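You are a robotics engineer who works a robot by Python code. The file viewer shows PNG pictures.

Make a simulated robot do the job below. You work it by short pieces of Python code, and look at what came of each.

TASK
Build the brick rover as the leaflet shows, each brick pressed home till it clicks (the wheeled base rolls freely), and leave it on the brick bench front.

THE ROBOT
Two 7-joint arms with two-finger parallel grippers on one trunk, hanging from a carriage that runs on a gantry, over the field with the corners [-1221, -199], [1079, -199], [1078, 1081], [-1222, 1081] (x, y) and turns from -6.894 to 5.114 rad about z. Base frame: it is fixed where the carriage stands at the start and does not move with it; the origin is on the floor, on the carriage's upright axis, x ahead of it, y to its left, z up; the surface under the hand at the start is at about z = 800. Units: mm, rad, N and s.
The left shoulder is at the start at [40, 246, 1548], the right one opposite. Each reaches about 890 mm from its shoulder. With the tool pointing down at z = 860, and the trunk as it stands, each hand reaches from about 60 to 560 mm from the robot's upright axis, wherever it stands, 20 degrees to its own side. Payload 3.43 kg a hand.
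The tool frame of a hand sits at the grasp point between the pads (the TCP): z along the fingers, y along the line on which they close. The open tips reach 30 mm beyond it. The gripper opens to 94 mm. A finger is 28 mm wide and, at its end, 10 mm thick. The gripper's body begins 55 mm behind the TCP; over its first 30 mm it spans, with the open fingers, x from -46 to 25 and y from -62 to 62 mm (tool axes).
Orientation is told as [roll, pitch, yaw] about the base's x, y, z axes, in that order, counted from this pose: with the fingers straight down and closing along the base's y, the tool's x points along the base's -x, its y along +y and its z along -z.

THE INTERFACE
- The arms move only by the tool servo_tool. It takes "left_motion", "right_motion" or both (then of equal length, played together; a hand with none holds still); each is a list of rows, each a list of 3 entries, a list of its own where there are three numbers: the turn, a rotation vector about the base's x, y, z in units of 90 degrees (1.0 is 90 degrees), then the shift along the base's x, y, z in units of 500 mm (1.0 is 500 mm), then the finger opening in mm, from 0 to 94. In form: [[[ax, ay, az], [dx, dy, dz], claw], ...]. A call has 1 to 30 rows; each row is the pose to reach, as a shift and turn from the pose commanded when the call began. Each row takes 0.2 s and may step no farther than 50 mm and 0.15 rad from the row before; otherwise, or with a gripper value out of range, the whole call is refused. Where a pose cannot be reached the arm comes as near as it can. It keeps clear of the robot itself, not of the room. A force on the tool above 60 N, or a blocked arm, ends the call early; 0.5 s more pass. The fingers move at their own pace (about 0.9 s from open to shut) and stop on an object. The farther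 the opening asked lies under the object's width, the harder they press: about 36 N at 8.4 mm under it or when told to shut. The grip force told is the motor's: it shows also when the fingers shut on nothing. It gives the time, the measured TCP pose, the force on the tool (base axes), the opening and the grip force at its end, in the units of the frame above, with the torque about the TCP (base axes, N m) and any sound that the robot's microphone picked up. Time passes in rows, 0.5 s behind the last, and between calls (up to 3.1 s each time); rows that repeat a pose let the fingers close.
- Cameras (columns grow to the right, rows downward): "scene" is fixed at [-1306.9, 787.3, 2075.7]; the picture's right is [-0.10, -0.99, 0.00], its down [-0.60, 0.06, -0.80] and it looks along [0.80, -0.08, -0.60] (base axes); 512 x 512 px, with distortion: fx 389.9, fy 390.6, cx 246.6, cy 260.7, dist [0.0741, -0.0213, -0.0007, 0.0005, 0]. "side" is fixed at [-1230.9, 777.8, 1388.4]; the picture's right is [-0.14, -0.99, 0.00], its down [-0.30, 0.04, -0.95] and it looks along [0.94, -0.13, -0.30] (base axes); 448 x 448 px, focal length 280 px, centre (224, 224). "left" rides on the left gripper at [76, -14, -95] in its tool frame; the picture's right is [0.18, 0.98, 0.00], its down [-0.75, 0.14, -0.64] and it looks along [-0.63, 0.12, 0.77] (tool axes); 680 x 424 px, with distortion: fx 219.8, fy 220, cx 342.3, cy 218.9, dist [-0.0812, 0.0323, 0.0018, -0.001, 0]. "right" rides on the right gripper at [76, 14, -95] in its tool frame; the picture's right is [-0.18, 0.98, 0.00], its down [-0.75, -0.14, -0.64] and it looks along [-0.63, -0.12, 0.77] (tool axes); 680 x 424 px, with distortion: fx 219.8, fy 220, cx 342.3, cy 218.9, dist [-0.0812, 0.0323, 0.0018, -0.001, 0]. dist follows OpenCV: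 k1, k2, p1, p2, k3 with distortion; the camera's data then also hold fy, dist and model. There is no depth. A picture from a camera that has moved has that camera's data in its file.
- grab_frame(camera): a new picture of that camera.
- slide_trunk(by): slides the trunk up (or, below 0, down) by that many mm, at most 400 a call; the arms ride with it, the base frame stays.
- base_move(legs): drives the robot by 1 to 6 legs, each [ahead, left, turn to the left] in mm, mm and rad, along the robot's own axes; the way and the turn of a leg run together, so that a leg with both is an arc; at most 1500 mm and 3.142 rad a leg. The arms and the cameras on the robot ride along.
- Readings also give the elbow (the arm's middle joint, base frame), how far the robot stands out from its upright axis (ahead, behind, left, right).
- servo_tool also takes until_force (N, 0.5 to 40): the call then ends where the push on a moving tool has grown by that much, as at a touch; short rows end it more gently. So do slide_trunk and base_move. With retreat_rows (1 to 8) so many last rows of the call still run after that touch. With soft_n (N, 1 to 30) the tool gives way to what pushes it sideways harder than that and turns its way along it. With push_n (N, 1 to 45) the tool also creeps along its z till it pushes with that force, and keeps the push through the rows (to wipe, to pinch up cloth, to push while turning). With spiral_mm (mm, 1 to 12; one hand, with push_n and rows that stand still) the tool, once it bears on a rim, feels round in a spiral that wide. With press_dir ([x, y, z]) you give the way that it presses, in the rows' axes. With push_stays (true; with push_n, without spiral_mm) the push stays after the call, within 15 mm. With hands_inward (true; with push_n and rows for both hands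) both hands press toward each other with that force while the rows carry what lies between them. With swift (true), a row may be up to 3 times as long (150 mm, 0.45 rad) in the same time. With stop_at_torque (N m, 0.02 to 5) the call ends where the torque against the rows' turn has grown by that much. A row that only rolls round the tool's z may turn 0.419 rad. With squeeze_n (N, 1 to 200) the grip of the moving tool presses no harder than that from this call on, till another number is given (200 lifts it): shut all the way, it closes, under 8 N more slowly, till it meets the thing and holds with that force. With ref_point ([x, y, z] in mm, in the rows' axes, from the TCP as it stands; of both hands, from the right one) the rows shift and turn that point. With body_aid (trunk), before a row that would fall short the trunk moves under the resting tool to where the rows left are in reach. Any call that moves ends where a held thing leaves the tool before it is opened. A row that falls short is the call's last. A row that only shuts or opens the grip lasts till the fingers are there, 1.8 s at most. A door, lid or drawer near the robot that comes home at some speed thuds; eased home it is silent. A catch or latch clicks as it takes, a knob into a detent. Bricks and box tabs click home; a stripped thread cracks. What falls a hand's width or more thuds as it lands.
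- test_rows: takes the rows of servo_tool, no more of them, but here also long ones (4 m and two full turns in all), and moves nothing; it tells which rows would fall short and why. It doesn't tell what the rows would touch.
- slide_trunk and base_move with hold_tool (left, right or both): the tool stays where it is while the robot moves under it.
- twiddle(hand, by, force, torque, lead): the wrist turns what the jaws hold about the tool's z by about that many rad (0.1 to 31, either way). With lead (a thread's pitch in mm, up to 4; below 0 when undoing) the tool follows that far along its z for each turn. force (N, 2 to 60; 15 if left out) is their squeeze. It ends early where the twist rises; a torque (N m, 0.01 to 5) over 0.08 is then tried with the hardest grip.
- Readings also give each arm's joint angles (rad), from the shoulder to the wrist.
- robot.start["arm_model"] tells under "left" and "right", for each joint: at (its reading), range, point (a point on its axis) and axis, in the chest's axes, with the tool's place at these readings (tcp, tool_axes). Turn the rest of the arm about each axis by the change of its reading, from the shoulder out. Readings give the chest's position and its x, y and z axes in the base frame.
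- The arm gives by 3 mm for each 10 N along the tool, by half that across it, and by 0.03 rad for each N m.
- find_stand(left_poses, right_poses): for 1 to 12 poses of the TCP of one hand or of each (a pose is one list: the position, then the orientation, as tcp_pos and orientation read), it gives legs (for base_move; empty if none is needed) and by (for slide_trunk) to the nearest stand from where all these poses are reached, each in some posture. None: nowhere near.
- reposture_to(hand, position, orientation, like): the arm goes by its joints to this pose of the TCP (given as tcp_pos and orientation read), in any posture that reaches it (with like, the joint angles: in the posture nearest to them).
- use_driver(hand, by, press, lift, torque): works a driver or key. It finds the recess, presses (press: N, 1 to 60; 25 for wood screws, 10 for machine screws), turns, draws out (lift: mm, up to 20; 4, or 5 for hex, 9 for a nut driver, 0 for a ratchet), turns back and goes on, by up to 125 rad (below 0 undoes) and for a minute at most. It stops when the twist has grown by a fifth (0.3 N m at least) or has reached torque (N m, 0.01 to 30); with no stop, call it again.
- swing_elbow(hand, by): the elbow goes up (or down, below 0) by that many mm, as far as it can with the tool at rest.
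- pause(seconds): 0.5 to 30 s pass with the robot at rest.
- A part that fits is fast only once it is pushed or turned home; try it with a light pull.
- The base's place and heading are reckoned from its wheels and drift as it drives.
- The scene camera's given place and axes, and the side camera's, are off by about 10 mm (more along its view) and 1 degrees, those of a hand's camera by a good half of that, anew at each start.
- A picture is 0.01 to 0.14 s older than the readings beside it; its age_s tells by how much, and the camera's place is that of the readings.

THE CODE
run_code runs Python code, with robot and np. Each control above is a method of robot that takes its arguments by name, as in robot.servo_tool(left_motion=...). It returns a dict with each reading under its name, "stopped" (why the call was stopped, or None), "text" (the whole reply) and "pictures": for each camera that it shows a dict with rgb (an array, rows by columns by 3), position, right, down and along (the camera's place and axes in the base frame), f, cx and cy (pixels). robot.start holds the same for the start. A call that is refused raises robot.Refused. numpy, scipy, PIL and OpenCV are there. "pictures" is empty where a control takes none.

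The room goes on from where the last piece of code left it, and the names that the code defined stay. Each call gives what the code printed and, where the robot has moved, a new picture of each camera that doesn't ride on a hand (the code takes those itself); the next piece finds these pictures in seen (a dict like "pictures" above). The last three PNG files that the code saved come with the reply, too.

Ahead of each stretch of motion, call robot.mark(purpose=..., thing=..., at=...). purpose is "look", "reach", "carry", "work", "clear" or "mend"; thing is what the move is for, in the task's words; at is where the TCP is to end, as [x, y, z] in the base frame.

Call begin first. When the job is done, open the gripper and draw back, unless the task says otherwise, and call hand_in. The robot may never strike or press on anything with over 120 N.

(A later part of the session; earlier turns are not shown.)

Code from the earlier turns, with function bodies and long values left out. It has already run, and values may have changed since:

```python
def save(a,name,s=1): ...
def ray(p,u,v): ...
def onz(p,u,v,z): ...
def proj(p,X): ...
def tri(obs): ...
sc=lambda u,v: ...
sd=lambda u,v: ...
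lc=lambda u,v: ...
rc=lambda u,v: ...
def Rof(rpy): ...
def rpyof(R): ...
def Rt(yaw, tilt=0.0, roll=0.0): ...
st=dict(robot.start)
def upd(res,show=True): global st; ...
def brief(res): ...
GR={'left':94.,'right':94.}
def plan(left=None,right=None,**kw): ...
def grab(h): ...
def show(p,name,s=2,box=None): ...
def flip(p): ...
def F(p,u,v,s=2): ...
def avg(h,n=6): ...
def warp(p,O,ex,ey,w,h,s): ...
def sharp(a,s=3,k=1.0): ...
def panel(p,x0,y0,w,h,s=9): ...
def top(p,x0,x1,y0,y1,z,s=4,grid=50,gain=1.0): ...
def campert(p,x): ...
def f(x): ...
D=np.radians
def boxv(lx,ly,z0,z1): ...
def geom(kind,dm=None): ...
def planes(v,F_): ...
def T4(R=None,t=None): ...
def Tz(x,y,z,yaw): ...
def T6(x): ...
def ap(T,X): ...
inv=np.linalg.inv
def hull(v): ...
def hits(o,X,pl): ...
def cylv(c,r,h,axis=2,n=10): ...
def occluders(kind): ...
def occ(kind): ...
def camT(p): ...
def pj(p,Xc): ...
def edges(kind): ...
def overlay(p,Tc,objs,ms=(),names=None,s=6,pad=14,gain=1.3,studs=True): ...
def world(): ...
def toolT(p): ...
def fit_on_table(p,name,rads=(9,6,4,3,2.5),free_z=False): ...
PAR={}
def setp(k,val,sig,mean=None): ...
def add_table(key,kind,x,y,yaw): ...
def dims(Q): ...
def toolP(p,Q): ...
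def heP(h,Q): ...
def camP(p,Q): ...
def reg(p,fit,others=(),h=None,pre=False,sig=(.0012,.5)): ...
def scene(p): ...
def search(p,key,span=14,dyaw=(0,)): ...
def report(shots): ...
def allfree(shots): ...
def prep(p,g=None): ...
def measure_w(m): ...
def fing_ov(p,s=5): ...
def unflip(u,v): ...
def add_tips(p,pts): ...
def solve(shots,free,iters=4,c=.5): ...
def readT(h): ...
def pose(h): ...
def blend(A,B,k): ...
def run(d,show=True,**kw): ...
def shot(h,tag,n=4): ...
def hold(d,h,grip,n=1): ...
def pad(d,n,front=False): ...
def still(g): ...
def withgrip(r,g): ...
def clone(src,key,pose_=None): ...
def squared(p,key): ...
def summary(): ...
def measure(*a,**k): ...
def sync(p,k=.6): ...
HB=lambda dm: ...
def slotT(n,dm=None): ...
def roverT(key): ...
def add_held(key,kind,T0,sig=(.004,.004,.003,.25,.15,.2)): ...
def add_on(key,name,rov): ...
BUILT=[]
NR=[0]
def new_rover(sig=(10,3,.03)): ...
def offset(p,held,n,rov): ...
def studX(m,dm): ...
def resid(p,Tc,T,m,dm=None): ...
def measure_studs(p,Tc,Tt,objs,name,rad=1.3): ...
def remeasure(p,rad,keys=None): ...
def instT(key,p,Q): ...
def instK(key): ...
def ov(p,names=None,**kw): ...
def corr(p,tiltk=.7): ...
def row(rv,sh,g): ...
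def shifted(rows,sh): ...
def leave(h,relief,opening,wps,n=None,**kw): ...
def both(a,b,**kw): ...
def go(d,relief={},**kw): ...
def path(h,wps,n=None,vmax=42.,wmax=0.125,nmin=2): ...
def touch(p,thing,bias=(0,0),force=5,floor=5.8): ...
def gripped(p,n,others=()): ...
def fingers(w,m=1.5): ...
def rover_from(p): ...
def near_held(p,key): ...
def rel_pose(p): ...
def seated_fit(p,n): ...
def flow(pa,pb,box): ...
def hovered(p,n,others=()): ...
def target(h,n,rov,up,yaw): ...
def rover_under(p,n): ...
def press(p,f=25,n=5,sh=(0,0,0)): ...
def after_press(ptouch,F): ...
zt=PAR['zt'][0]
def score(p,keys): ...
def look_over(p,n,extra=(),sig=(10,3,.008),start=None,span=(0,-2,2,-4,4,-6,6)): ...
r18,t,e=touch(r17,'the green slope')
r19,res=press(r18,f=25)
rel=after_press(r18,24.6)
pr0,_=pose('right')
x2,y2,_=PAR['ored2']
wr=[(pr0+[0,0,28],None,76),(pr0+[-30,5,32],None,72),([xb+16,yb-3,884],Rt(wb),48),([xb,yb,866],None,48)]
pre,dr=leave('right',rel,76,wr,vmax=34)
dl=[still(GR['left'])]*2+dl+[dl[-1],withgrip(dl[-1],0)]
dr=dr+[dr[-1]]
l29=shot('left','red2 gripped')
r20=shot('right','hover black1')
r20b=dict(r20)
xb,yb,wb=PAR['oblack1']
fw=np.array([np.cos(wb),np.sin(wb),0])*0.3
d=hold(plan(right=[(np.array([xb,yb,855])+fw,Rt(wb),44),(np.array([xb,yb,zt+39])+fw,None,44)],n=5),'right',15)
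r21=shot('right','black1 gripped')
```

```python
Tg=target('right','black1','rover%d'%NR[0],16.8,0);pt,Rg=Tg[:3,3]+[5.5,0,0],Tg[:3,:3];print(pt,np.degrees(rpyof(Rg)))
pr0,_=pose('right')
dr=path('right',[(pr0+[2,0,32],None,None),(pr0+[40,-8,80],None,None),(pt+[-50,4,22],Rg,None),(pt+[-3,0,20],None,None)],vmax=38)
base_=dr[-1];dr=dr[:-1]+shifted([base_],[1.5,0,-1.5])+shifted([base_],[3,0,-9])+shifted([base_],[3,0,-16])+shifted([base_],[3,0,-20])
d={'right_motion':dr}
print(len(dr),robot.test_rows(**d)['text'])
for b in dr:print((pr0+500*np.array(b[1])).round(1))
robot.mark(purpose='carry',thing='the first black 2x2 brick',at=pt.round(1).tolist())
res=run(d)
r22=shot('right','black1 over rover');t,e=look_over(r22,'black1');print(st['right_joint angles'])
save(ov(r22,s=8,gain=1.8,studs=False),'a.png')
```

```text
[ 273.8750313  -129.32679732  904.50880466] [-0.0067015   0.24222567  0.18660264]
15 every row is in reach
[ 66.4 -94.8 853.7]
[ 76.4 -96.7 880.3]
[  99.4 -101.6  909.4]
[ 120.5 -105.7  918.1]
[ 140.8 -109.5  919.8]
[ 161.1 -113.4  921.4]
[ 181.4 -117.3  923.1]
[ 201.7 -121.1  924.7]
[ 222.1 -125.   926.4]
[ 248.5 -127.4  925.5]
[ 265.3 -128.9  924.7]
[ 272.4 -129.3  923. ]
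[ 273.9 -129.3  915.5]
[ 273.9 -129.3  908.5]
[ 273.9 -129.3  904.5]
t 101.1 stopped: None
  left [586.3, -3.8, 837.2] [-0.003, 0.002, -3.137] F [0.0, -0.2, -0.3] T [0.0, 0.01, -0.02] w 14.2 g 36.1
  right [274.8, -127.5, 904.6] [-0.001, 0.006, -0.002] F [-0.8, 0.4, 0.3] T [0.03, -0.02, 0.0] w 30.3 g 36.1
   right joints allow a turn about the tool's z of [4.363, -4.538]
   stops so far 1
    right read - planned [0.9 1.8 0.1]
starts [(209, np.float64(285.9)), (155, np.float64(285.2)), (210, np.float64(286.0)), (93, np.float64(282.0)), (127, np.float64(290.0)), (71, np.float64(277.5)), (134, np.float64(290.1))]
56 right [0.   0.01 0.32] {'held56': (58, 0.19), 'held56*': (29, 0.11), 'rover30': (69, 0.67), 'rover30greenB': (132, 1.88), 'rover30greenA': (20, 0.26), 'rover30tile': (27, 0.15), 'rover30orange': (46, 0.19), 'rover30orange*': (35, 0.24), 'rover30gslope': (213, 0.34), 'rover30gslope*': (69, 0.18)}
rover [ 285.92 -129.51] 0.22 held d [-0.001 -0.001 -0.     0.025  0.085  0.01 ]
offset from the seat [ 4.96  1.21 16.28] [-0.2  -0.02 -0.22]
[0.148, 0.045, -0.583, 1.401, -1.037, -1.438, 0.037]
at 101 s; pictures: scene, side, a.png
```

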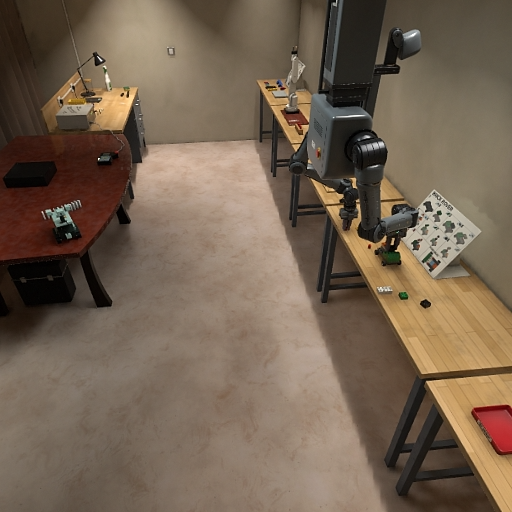

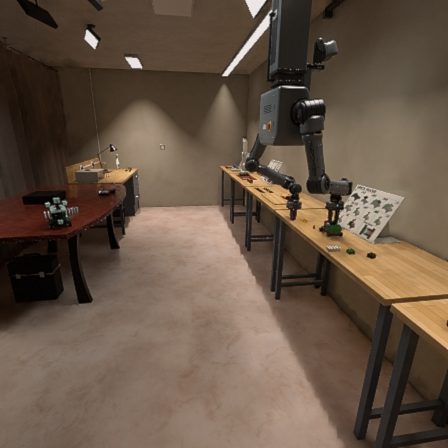

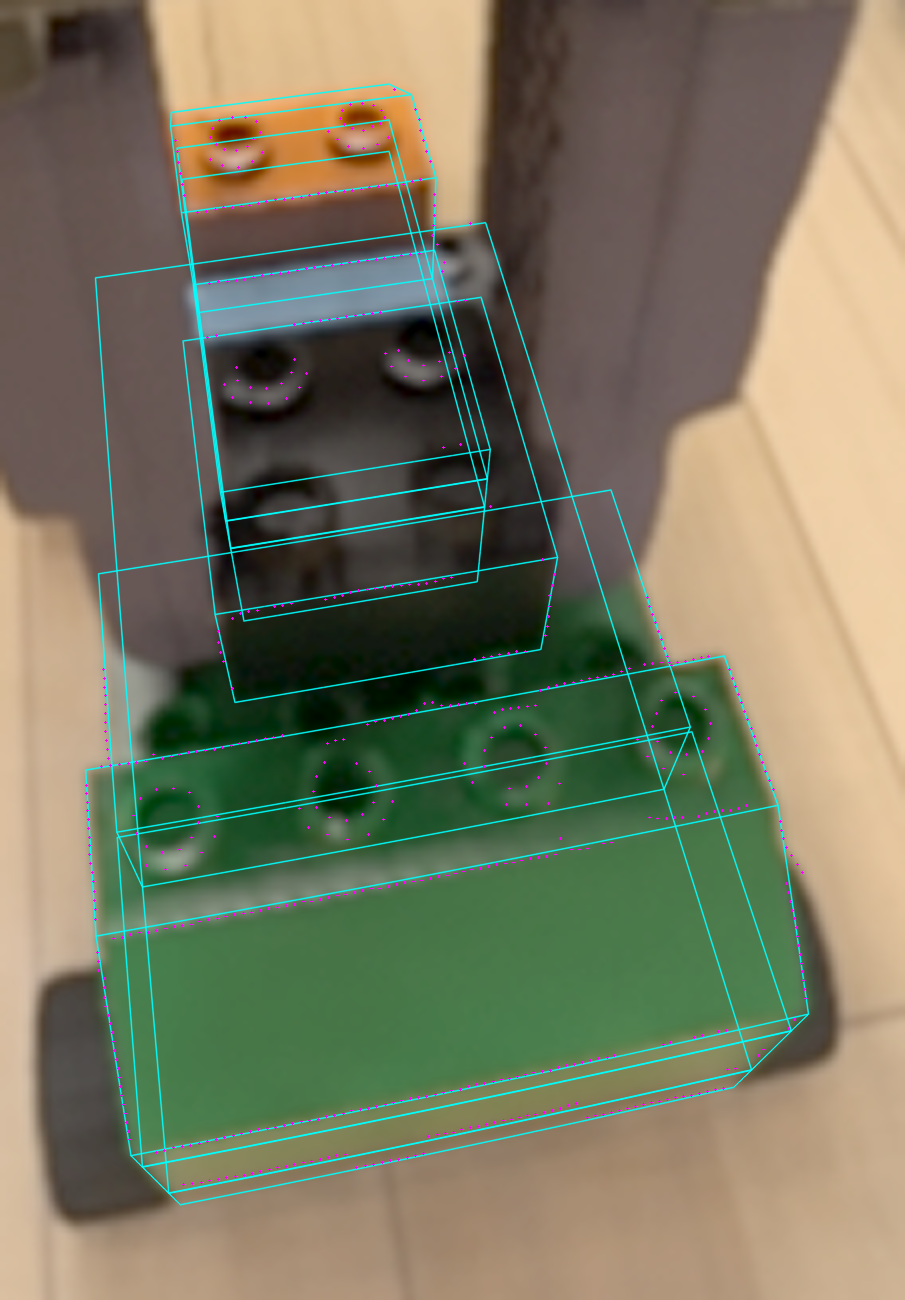

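```python
_remeasure=remeasure
def remeasure(p,rad,keys=None):
    _remeasure(p,rad,keys);Tc=camP(p,PAR);L_={}
    for k,m in p['ms'].items():
        if m is None or m.get('stud'):continue
        v=geom(m['kind'])[0];X=v[m['A']]*(1-m['S'][:,None])+v[m['B']]*m['S'][:,None];L_[k]=(pj(p,ap(inv(Tc)@instT(k,p,PAR),X)),m['n'])
    drop={}
    for k,(uv,nr) in L_.items():
        o=[v for k2,v in L_.items() if k2!=k]
        if not o:continue
        uv2=np.vstack([a for a,b in o]);n2=np.vstack([b for a,b in o]);dv=uv2[None]-uv[:,None]
        dn=np.abs((dv*nr[:,None]).sum(2));dt=np.abs(dv[...,0]*nr[:,None,1]-dv[...,1]*nr[:,None,0])
        drop[k]=((dn>.9)&(dn<3.0)&(dt<1.5)&(np.abs(nr@n2.T)>.85)).any(1)
    for k,dr_ in drop.items():
        m=p['ms'][k]
        if dr_.all():p['ms'][k]=None
        else:
            for f_ in('A','B','S','uv','n','w','sil'):m[f_]=m[f_][~dr_]
r22b=dict(r22);t,e=look_over(r22b,'black1',span=(0,))
if abs(t[0]-4.96)<.4:
    def touch(p,thing,bias=(0,0),force=5,floor=5.8):
        h=p['h'];sync(p,1);rv,sh,gap=corr(p);sh=sh+np.r_[bias,0];lat=np.linalg.norm(sh[:2]);g=GR[h]
        rows=[];z0=max(gap-floor,0)
        k=int(np.ceil(max(lat/4.5,z0/4.5,1)))
        for i in range(1,k+1):
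            f_=1-(1-i/k)**1.3;rows.append(row(rv*f_,sh*f_-[0,0,z0*i/k],g))
        z=z0+1.0
        while z<gap+2.6:
            rows.append(row(rv,sh-[0,0,z],g));z+=3.0 if gap-z>7 else 1.6
        robot.mark(purpose='work',thing=thing,at=(pose(h)[0]+sh-[0,0,gap]).round(1).tolist())
        res=run({h+'_motion':rows},until_force=force)
        q=shot(h,p['name']+' touch');t,e=look_over(q,p['name'],span=(0,-2,2));return q,t,e
    r23,t,e=touch(r22b,'the first black 2x2 brick',bias=(-.15,0),floor=15.3)
    save(ov(r23,s=8,gain=1.8,studs=False),'a.png')
```

```text
starts [(209, np.float64(285.9))]
57 right [-0.    0.    0.32] {'held57': (58, 0.19), 'held57*': (29, 0.11), 'rover31': (69, 0.76), 'rover31greenB': (127, 1.87), 'rover31greenA': (20, 0.26), 'rover31tile': (27, 0.14), 'rover31orange': (46, 0.19), 'rover31orange*': (35, 0.25), 'rover31gslope': (216, 0.35), 'rover31gslope*': (69, 0.18)}
rover [ 285.92 -129.52] 0.21 held d [-0.001 -0.001 -0.     0.025  0.085  0.01 ]
offset from the seat [ 4.97  1.21 16.27] [-0.2  -0.02 -0.21]
t 103.5 stopped: stopped in row 9 (right hand): the force on the tool changed by as much as was asked; the commanded pose now lies on the row's line, as far along as the tool got
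  left [586.4, -3.8, 837.2] [-0.005, 0.002, -3.137] F [0.8, -0.1, 0.2] T [-0.01, -0.01, -0.01] w 14.2 g 36.5
  right [269.6, -129.5, 893.1] [-0.001, 0.004, 0.006] F [-0.6, 0.1, -0.8] T [0.01, 0.01, 0.01] w 30.3 g 36.3
   right joints allow a turn about the tool's z of [4.014, -4.538]
   stops so far 1
   stopped in row 9 (right hand) the force on the tool changed by as much as was asked; the commanded pose now lies on the row's line, as far along as the tool got
    right read - planned [0.6 0.2 6.5]
starts [(196, np.float64(285.7)), (184, np.float64(285.4)), (193, np.float64(285.8))]
58 right [-0.   -0.01  0.21] {'held58': (43, 0.09), 'held58*': (39, 0.14), 'rover32': (73, 0.17), 'rover32greenB': (76, 0.17), 'rover32greenA': (3, 0.41), 'rover32tile': (38, 0.17), 'rover32orange': (38, 0.16), 'rover32gslope': (273, 0.22), 'rover32gslope*': (66, 0.24)}
rover [ 285.71 -129.02] 0.2 held d [-0.001 -0.001  0.     0.041  0.045  0.03 ]
offset from the seat [ 0.4  -1.1   4.12] [-0.11 -0.03  0.26]
at 104 s; pictures: scene, side, a.png
```

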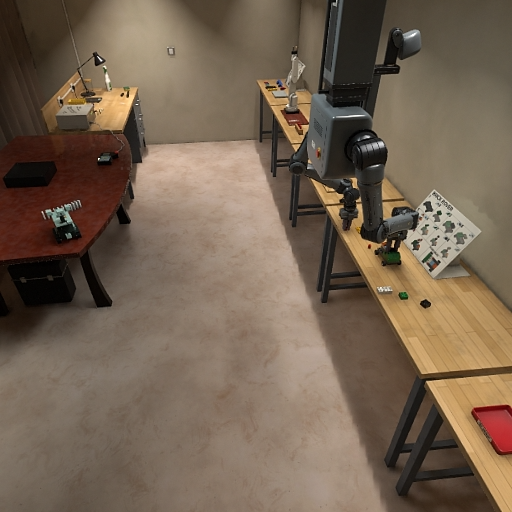

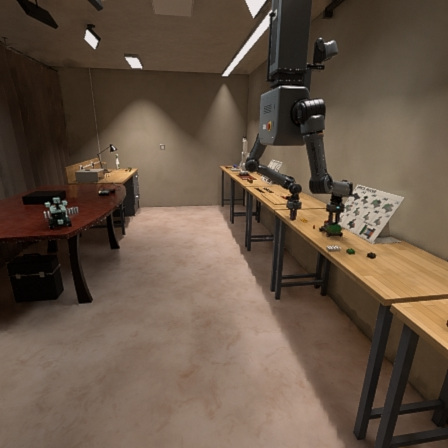

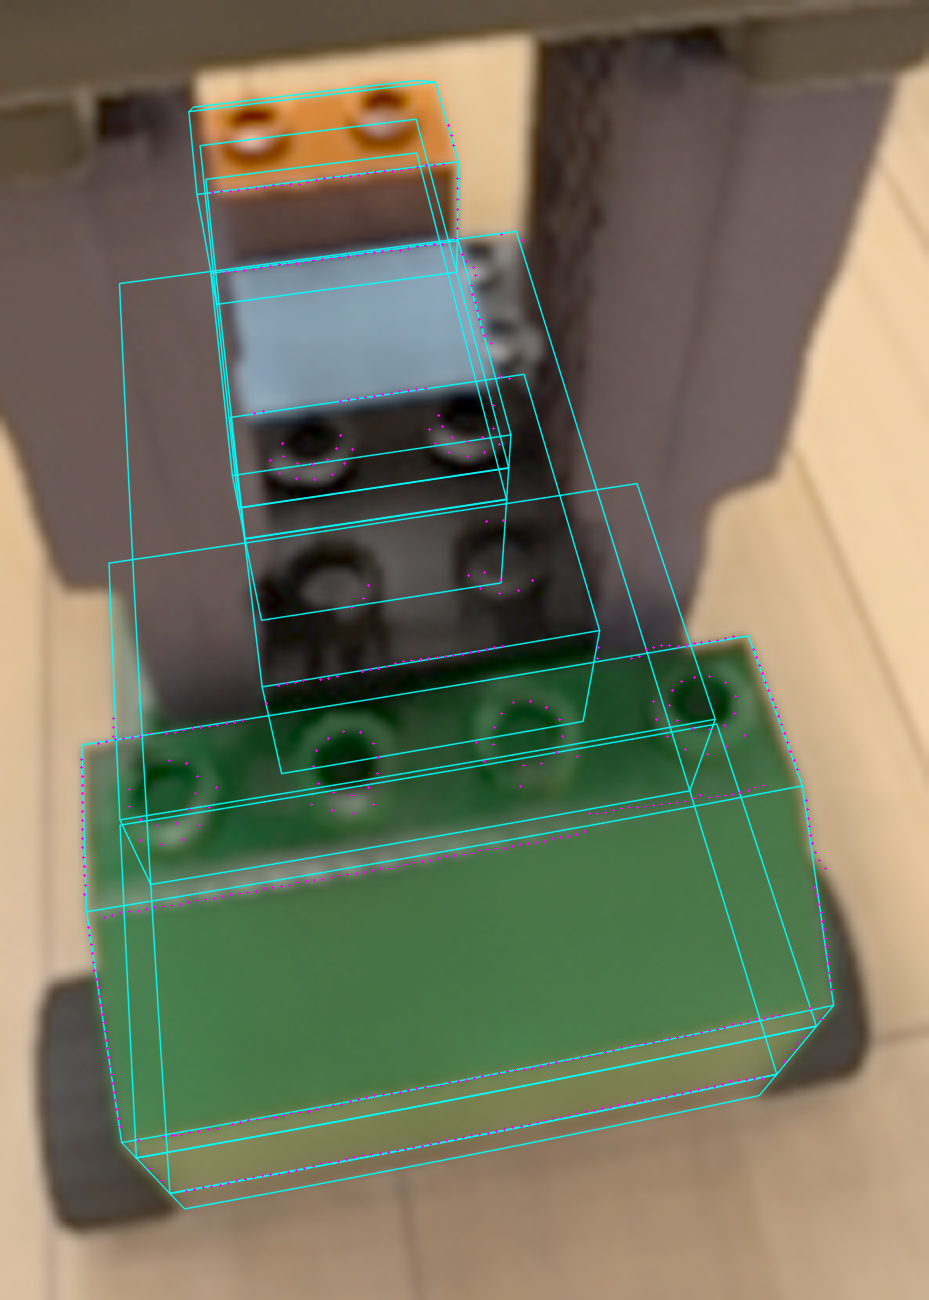

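```python
def nudge(p,thing,bias=(0,0),usex=True):
    h=p['h'];sync(p,1);rv,sh,gap=corr(p);sh=sh+np.r_[bias,0];g=GR[h]
    if not usex:sh[0]=0
    rows=[row(rv,sh+[0,0,.4],g),row(rv,sh-[0,0,.6],g)]+[row(rv,sh-[0,0,z],g) for z in np.arange(2,gap+2.6,1.5)]
    robot.mark(purpose='work',thing=thing,at=(pose(h)[0]+sh-[0,0,gap]).round(1).tolist())
    res=run({h+'_motion':rows},until_force=5)
    q=shot(h,p['name']+' touch');t,e=look_over(q,p['name'],span=(0,-2,2));return q,t,e
r24,t,e=nudge(r23,'the first black 2x2 brick',bias=(0.2,0))
save(ov(r24,s=8,gain=1.8,studs=False),'a.png')
```

```text
t 104.9 stopped: stopped in row 4 (right hand): the force on the tool changed by as much as was asked; the commanded pose now lies on the row's line, as far along as the tool got
  left [586.4, -3.8, 837.2] [-0.005, 0.002, -3.137] F [0.6, 0.5, 0.2] T [-0.02, -0.02, -0.02] w 14.2 g 36.0
  right [268.2, -128.8, 891.0] [0.004, 0.002, 0.001] F [1.2, -0.2, 0.1] T [-0.01, 0.02, 0.05] w 30.3 g 36.0
   right joints allow a turn about the tool's z of [4.014, -4.538]
   stops so far 1
   stopped in row 4 (right hand) the force on the tool changed by as much as was asked; the commanded pose now lies on the row's line, as far along as the tool got
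    right read - planned [-0.9  0.4  5.7]
starts [(192, np.float64(286.0)), (160, np.float64(285.4)), (169, np.float64(286.3))]
59 right [-0.   -0.    0.53] {'held59': (46, 0.1), 'held59*': (39, 0.14), 'rover33': (73, 0.19), 'rover33greenB': (77, 0.22), 'rover33greenA': (2, 0.68), 'rover33tile': (38, 0.11), 'rover33orange': (37, 0.15), 'rover33gslope': (272, 0.2), 'rover33gslope*': (61, 0.27)}
rover [ 285.95 -129.01] 0.22 held d [-0.001 -0.     0.     0.046  0.045  0.015]
offset from the seat [0.12 0.08 2.95] [ 0.21 -0.09  0.  ]
at 105 s; pictures: scene, side, a.png
```

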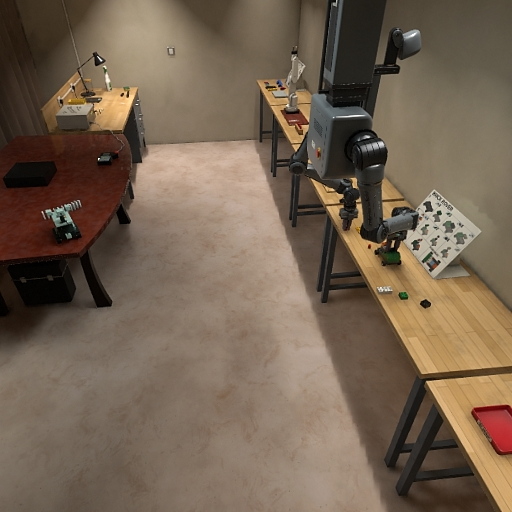

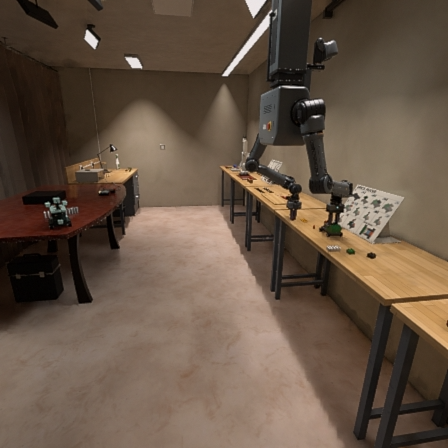

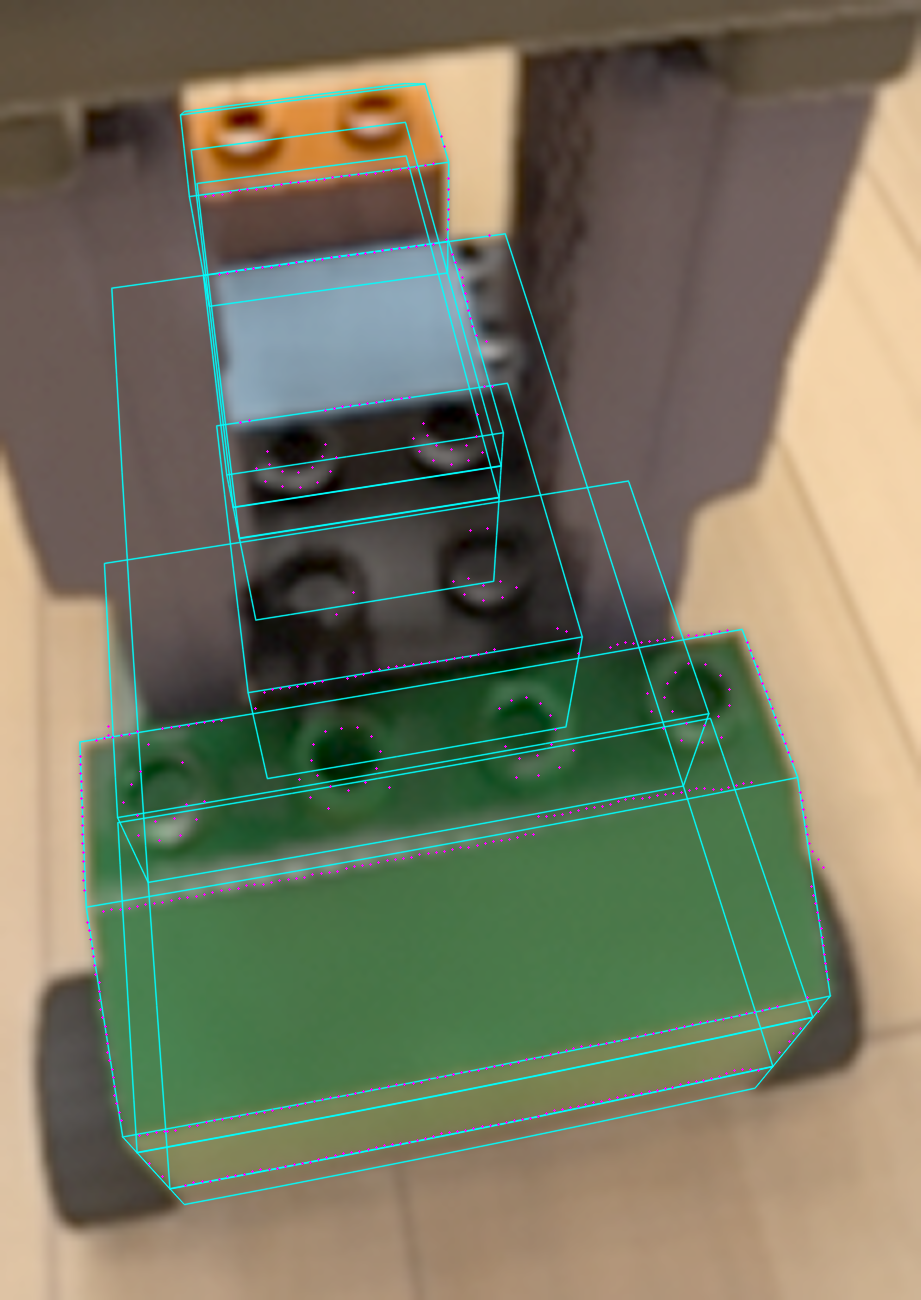

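```python
r25,res=press(r24,f=20)
save(ov(r25,s=8,gain=1.8,studs=False),'a.png')
```

```text
t 106.0 stopped: None
  left [586.3, -3.6, 837.2] [-0.003, 0.002, -3.137] F [0.1, 0.9, 1.3] T [-0.04, -0.01, -0.01] w 14.2 g 36.2
  right [270.2, -129.4, 888.1] [0.004, 0.001, 0.003] F [0.3, 6.4, 20.1] T [0.12, 0.06, 0.02] w 30.3 g 36.2
   left_mean force [0.0, -0.02, 0.52]
   right_mean force [-0.06, 4.37, 15.53]
   right joints allow a turn about the tool's z of [3.665, -4.538]
   heard click
   stops so far 1
    right read - planned [ 2.  -0.6 -2.9]
starts [(208, np.float64(287.7)), (190, np.float64(287.4)), (195, np.float64(287.8)), (74, np.float64(284.1)), (138, np.float64(289.0)), (60, np.float64(282.2)), (78, np.float64(293.2))]
60 right [ 0.   -0.    0.39] {'held60': (44, 1.07), 'held60*': (40, 0.15), 'rover34': (73, 0.21), 'rover34greenB': (79, 0.22), 'rover34tile': (42, 0.1), 'rover34orange': (35, 0.11), 'rover34gslope': (275, 0.2), 'rover34gslope*': (67, 0.29)}
rover [ 287.6  -128.91] 0.28 held d [-0.001 -0.001  0.     0.054  0.051  0.032]
offset from the seat [ 0.15  0.04 -0.1 ] [ 0.2  -0.19  0.06]
at 106 s; pictures: scene, side, a.png
```

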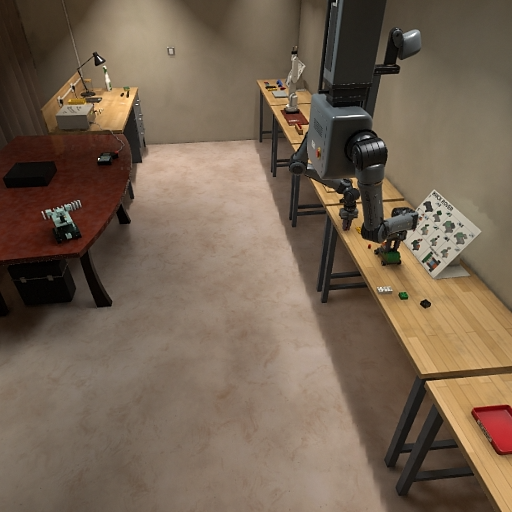

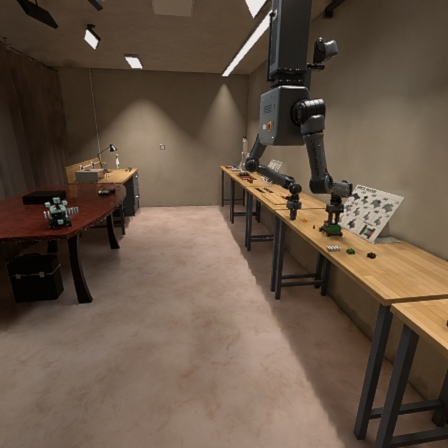

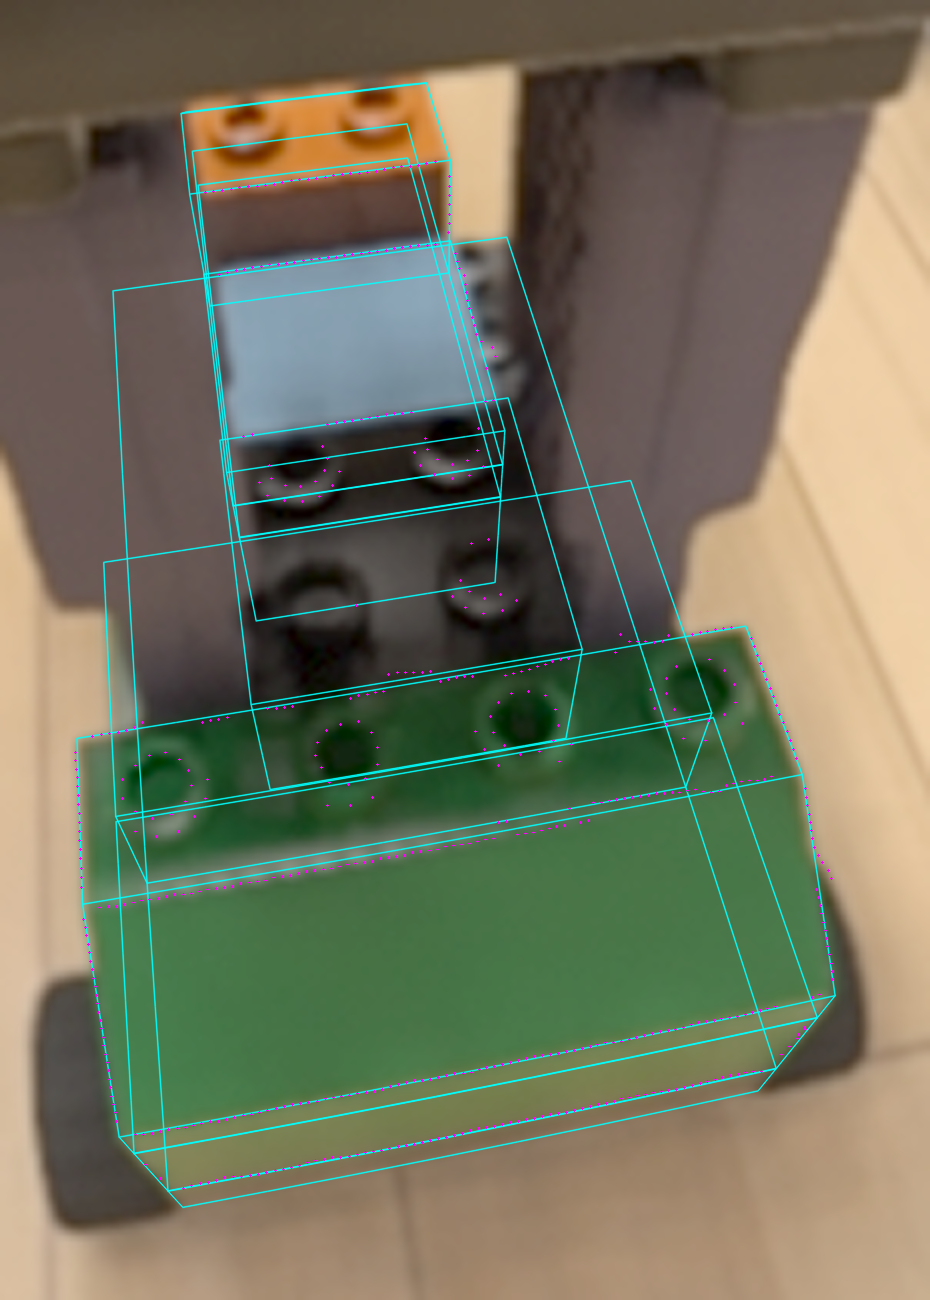

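```python
BUILT.append('black1')
rel=after_press(r24,19.8)
pr0,_=pose('right');xb,yb,wb=PAR['oblack2']
wr=[(pr0+[0,0,40],None,42),(pr0+[-40,-3,42],None,44),([xb+30,yb+3,888],Rt(wb),48),([xb,yb,864],None,48),([xb,yb,zt+37],None,48)]
pre,dr=leave('right',rel,42,wr,vmax=40);dr=pre+dr;dr=dr+[withgrip(dr[-1],15)]
d={'right_motion':dr}
print(len(dr),robot.test_rows(**d)['text'])
for b in dr[:6]:print((pr0+500*np.array(b[1])-[0,0,rel]).round(1))
robot.mark(purpose='reach',thing='the second black 2x2 brick',at=[round(xb,1),round(yb,1),round(zt+37,1)])
res=go(d,{'right':rel})
r26=shot('right','black2 gripped');gripped(r26,'black2');print(st['right_joint angles'])
save(ov(r26,['black2_g'],s=9,gain=2),'a.png')
```

```text
16 every row is in reach
[ 269.2 -129.3  887.7]
[ 269.2 -129.3  887.7]
[ 269.2 -129.3  905.5]
[ 259.6 -130.   928.2]
[ 220.2 -133.   928.3]
[ 181.2 -136.3  922.2]
t 110.7 stopped: None
  left [586.3, -3.7, 837.2] [-0.005, 0.002, -3.137] F [0.6, -0.2, 1.0] T [0.0, 0.0, 0.05] w 14.2 g 36.1
  right [-70.6, -156.5, 836.6] [-0.001, -0.001, 0.368] F [-0.6, -0.2, 0.3] T [-0.02, 0.0, 0.04] w 30.3 g 36.2
   right joints allow a turn about the tool's z of [4.189, -3.316]
   stops so far 1
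    right read - planned [-1.1  1.2  1.6]
61 right [0.   0.   0.37] {'black2_g': (100, 0.06), 'black2_g*': (41, 0.25)}
black2 in the tool [-0.2   0.09 38.02] moved by [-0.28   0.596  0.002] [ 0.4 -0.8]
[0.037, 0.435, -0.086, 1.225, -0.946, -1.021, -0.991]
at 111 s; pictures: scene, side, a.png
```

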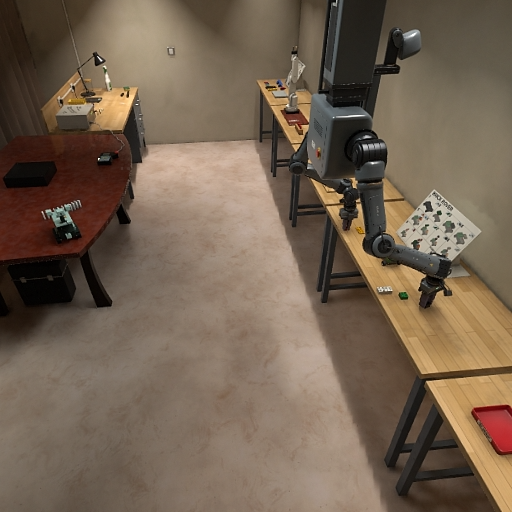

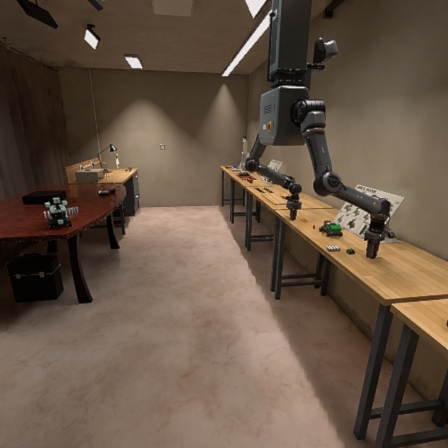

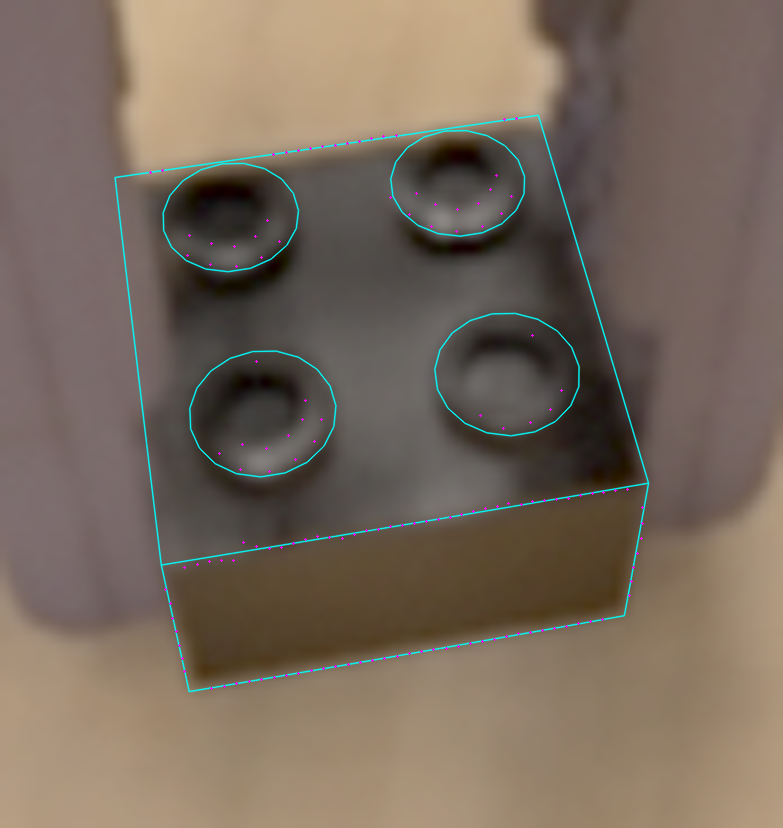

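```python
Tg=target('right','black2','rover%d'%NR[0],9.5,0);pt,Rg=Tg[:3,3],Tg[:3,:3];print(pt,np.degrees(rpyof(Rg)))
pr0,_=pose('right')
d=plan(right=[(pr0+[3,0,30],None,None),(pr0+[60,6,84],None,None),(pt+[-50,-3,16],Rg,None),(pt+[-6,0,8],None,None),(pt,None,None)])
print(len(d['right_motion']),robot.test_rows(**d)['text'])
robot.mark(purpose='carry',thing='the second black 2x2 brick',at=pt.round(1).tolist())
res=run(d)
r27=shot('right','black2 over rover');t,e=look_over(r27,'black2');print(st['right_joint angles'])
save(ov(r27,s=8,gain=1.8,studs=False),'a.png')
```

```text
[ 269.67367163 -129.13891605  915.71669726] [-0.02641011 -0.11677906  0.03743138]
12 every row is in reach
t 113.5 stopped: None
  left [586.4, -3.8, 837.2] [-0.003, 0.002, -3.137] F [0.4, 0.3, -0.6] T [-0.03, -0.03, -0.01] w 14.2 g 35.7
  right [271.4, -130.6, 916.1] [-0.001, 0.002, -0.002] F [-0.6, 0.2, -0.6] T [-0.03, -0.03, -0.01] w 30.3 g 35.8
   right joints allow a turn about the tool's z of [4.189, -4.538]
   stops so far 1
    right read - planned [ 1.7 -1.5  0.4]
starts [(167, np.float64(286.2)), (134, np.float64(285.1)), (165, np.float64(286.3)), (77, np.float64(282.6)), (131, np.float64(290.7)), (58, np.float64(281.1)), (132, np.float64(290.7))]
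62 right [ 0.  -0.   0.6] {'held62': (88, 0.31), 'held62*': (40, 0.11), 'rover35': (65, 1.79), 'rover35greenB': (131, 1.96), 'rover35greenA': (22, 0.2), 'rover35orange': (48, 0.25), 'rover35orange*': (35, 0.31), 'rover35gslope': (195, 0.29), 'rover35gslope*': (52, 0.21), 'rover35black1': (29, 1.03)}
rover [ 286.2  -128.85] 0.32 held d [-0.001  0.    -0.    -0.055  0.096  0.06 ]
offset from the seat [ 1.1 -0.9  8.4] [-0.05  0.21 -0.22]
[0.061, 0.009, -0.504, 1.487, -0.817, -1.522, -0.25]
at 113 s; pictures: scene, side, a.png
```

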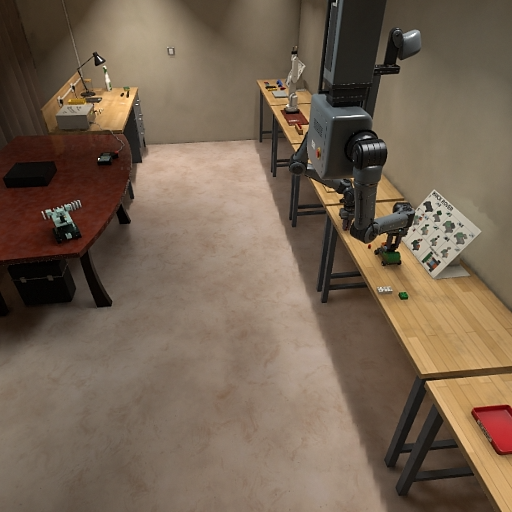

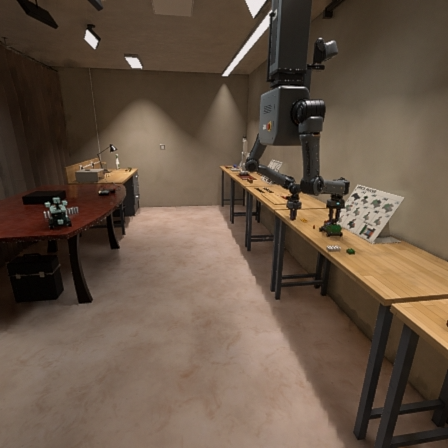

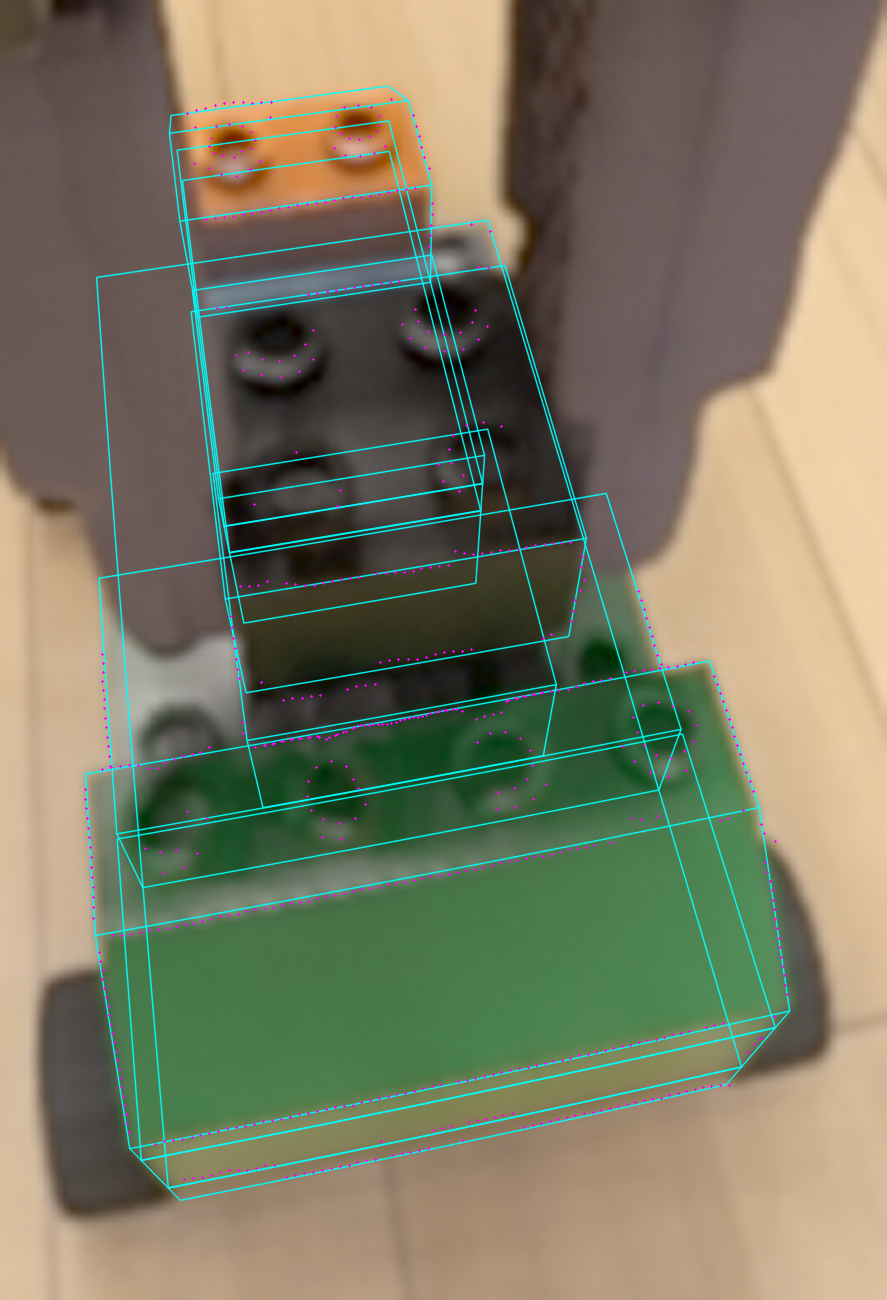

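```python
r28,t,e=touch(r27,'the second black 2x2 brick')
save(ov(r28,s=8,gain=1.8,studs=False),'a.png')
```

```text
t 115.0 stopped: stopped in row 5 (right hand): the force on the tool changed by as much as was asked; the commanded pose now lies on the row's line, as far along as the tool got
  left [586.3, -3.7, 837.2] [-0.005, 0.002, -3.137] F [0.4, 0.0, 0.4] T [0.04, 0.0, -0.03] w 14.2 g 36.4
  right [268.3, -128.8, 910.6] [-0.001, 0.002, -0.002] F [-0.5, -0.6, 0.4] T [-0.02, 0.01, 0.0] w 30.3 g 36.3
   right joints allow a turn about the tool's z of [4.014, -4.538]
   stops so far 1
   stopped in row 5 (right hand) the force on the tool changed by as much as was asked; the commanded pose now lies on the row's line, as far along as the tool got
    right read - planned [-1.7  0.3  6. ]
starts [(181, np.float64(284.9)), (180, np.float64(284.8)), (104, np.float64(285.6))]
63 right [-0.   -0.01  0.48] {'held63': (82, 0.16), 'held63*': (38, 0.14), 'rover36': (65, 0.55), 'rover36greenB': (99, 0.68), 'rover36greenA': (15, 0.35), 'rover36tile': (25, 0.1), 'rover36orange': (37, 0.14), 'rover36orange*': (35, 0.14), 'rover36gslope': (168, 0.36), 'rover36gslope*': (55, 0.18)}
rover [ 284.86 -128.49] 0.27 held d [-0.001 -0.     0.     0.053  0.06  -0.008]
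offset from the seat [-0.31  0.11  3.89] [-0.03  0.18 -0.14]
at 115 s; pictures: scene, side, a.png
```

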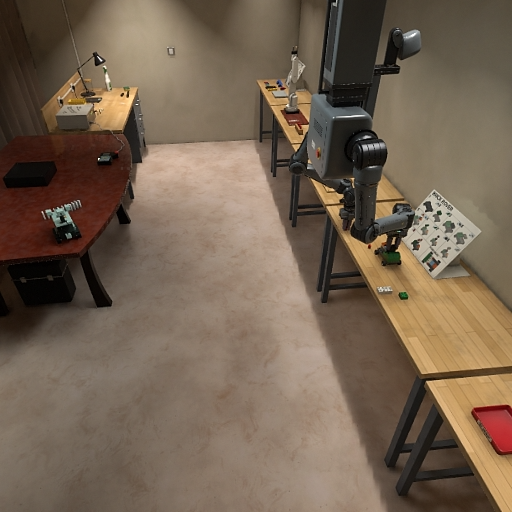

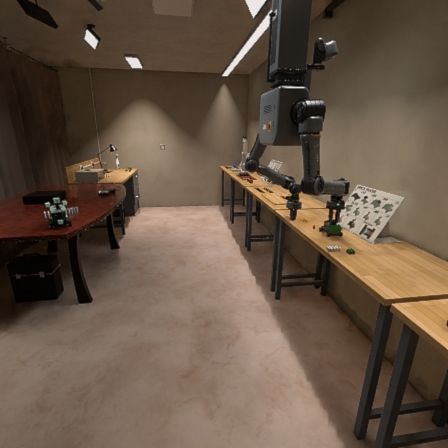

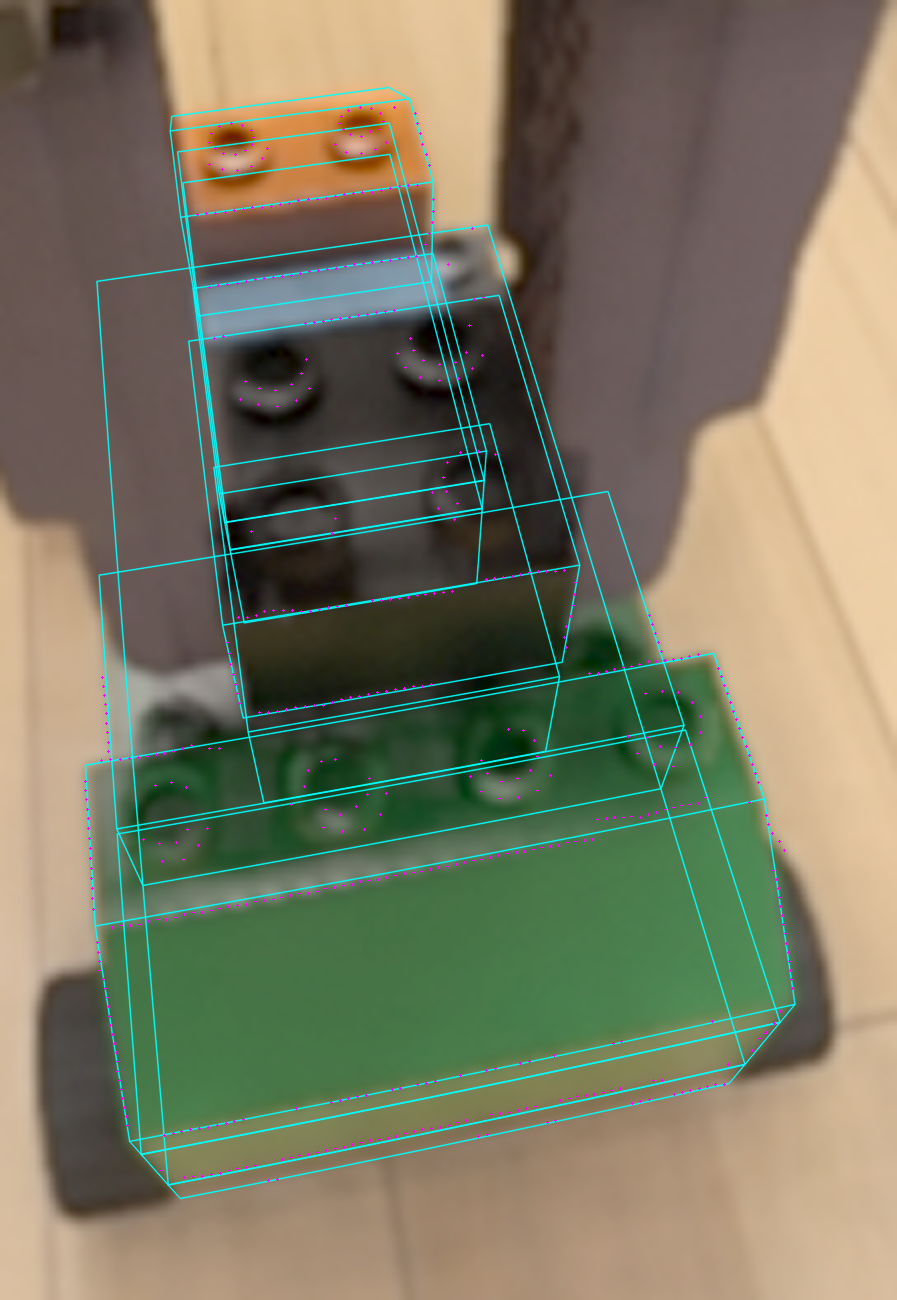

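```python
r29,res=press(r28,f=20)
save(ov(r29,s=8,gain=1.8,studs=False),'a.png')
```

```text
t 116.2 stopped: None
  left [586.3, -3.7, 837.2] [-0.003, 0.002, -3.137] F [0.2, 0.7, 2.0] T [0.02, 0.0, 0.01] w 14.2 g 36.0
  right [270.4, -128.7, 907.6] [0.004, -0.004, 0.002] F [0.2, 5.0, 20.0] T [0.18, -0.05, 0.04] w 30.3 g 36.4
   left_mean force [-0.19, -0.12, 0.69]
   right_mean force [-0.3, 4.5, 14.52]
   right joints allow a turn about the tool's z of [3.665, -4.538]
   heard click
   stops so far 1
    right read - planned [ 2.1  0.1 -3. ]
starts [(181, np.float64(286.9)), (180, np.float64(286.4)), (185, np.float64(286.9)), (69, np.float64(282.9)), (66, np.float64(291.4)), (76, np.float64(282.2)), (111, np.float64(291.8))]
64 right [0.01 0.   0.63] {'held64': (78, 0.45), 'held64*': (31, 0.12), 'rover37': (67, 0.41), 'rover37greenB': (83, 0.47), 'rover37greenA': (12, 0.27), 'rover37tile': (27, 0.17), 'rover37orange': (39, 0.19), 'rover37orange*': (34, 0.28), 'rover37gslope': (168, 0.31), 'rover37gslope*': (56, 0.16)}
rover [ 286.9  -128.57] 0.28 held d [-0.001 -0.001 -0.    -0.01   0.082  0.073]
offset from the seat [ 0.17 -0.04 -0.21] [ 0.17 -0.12  0.05]
at 116 s; pictures: scene, side, a.png
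```

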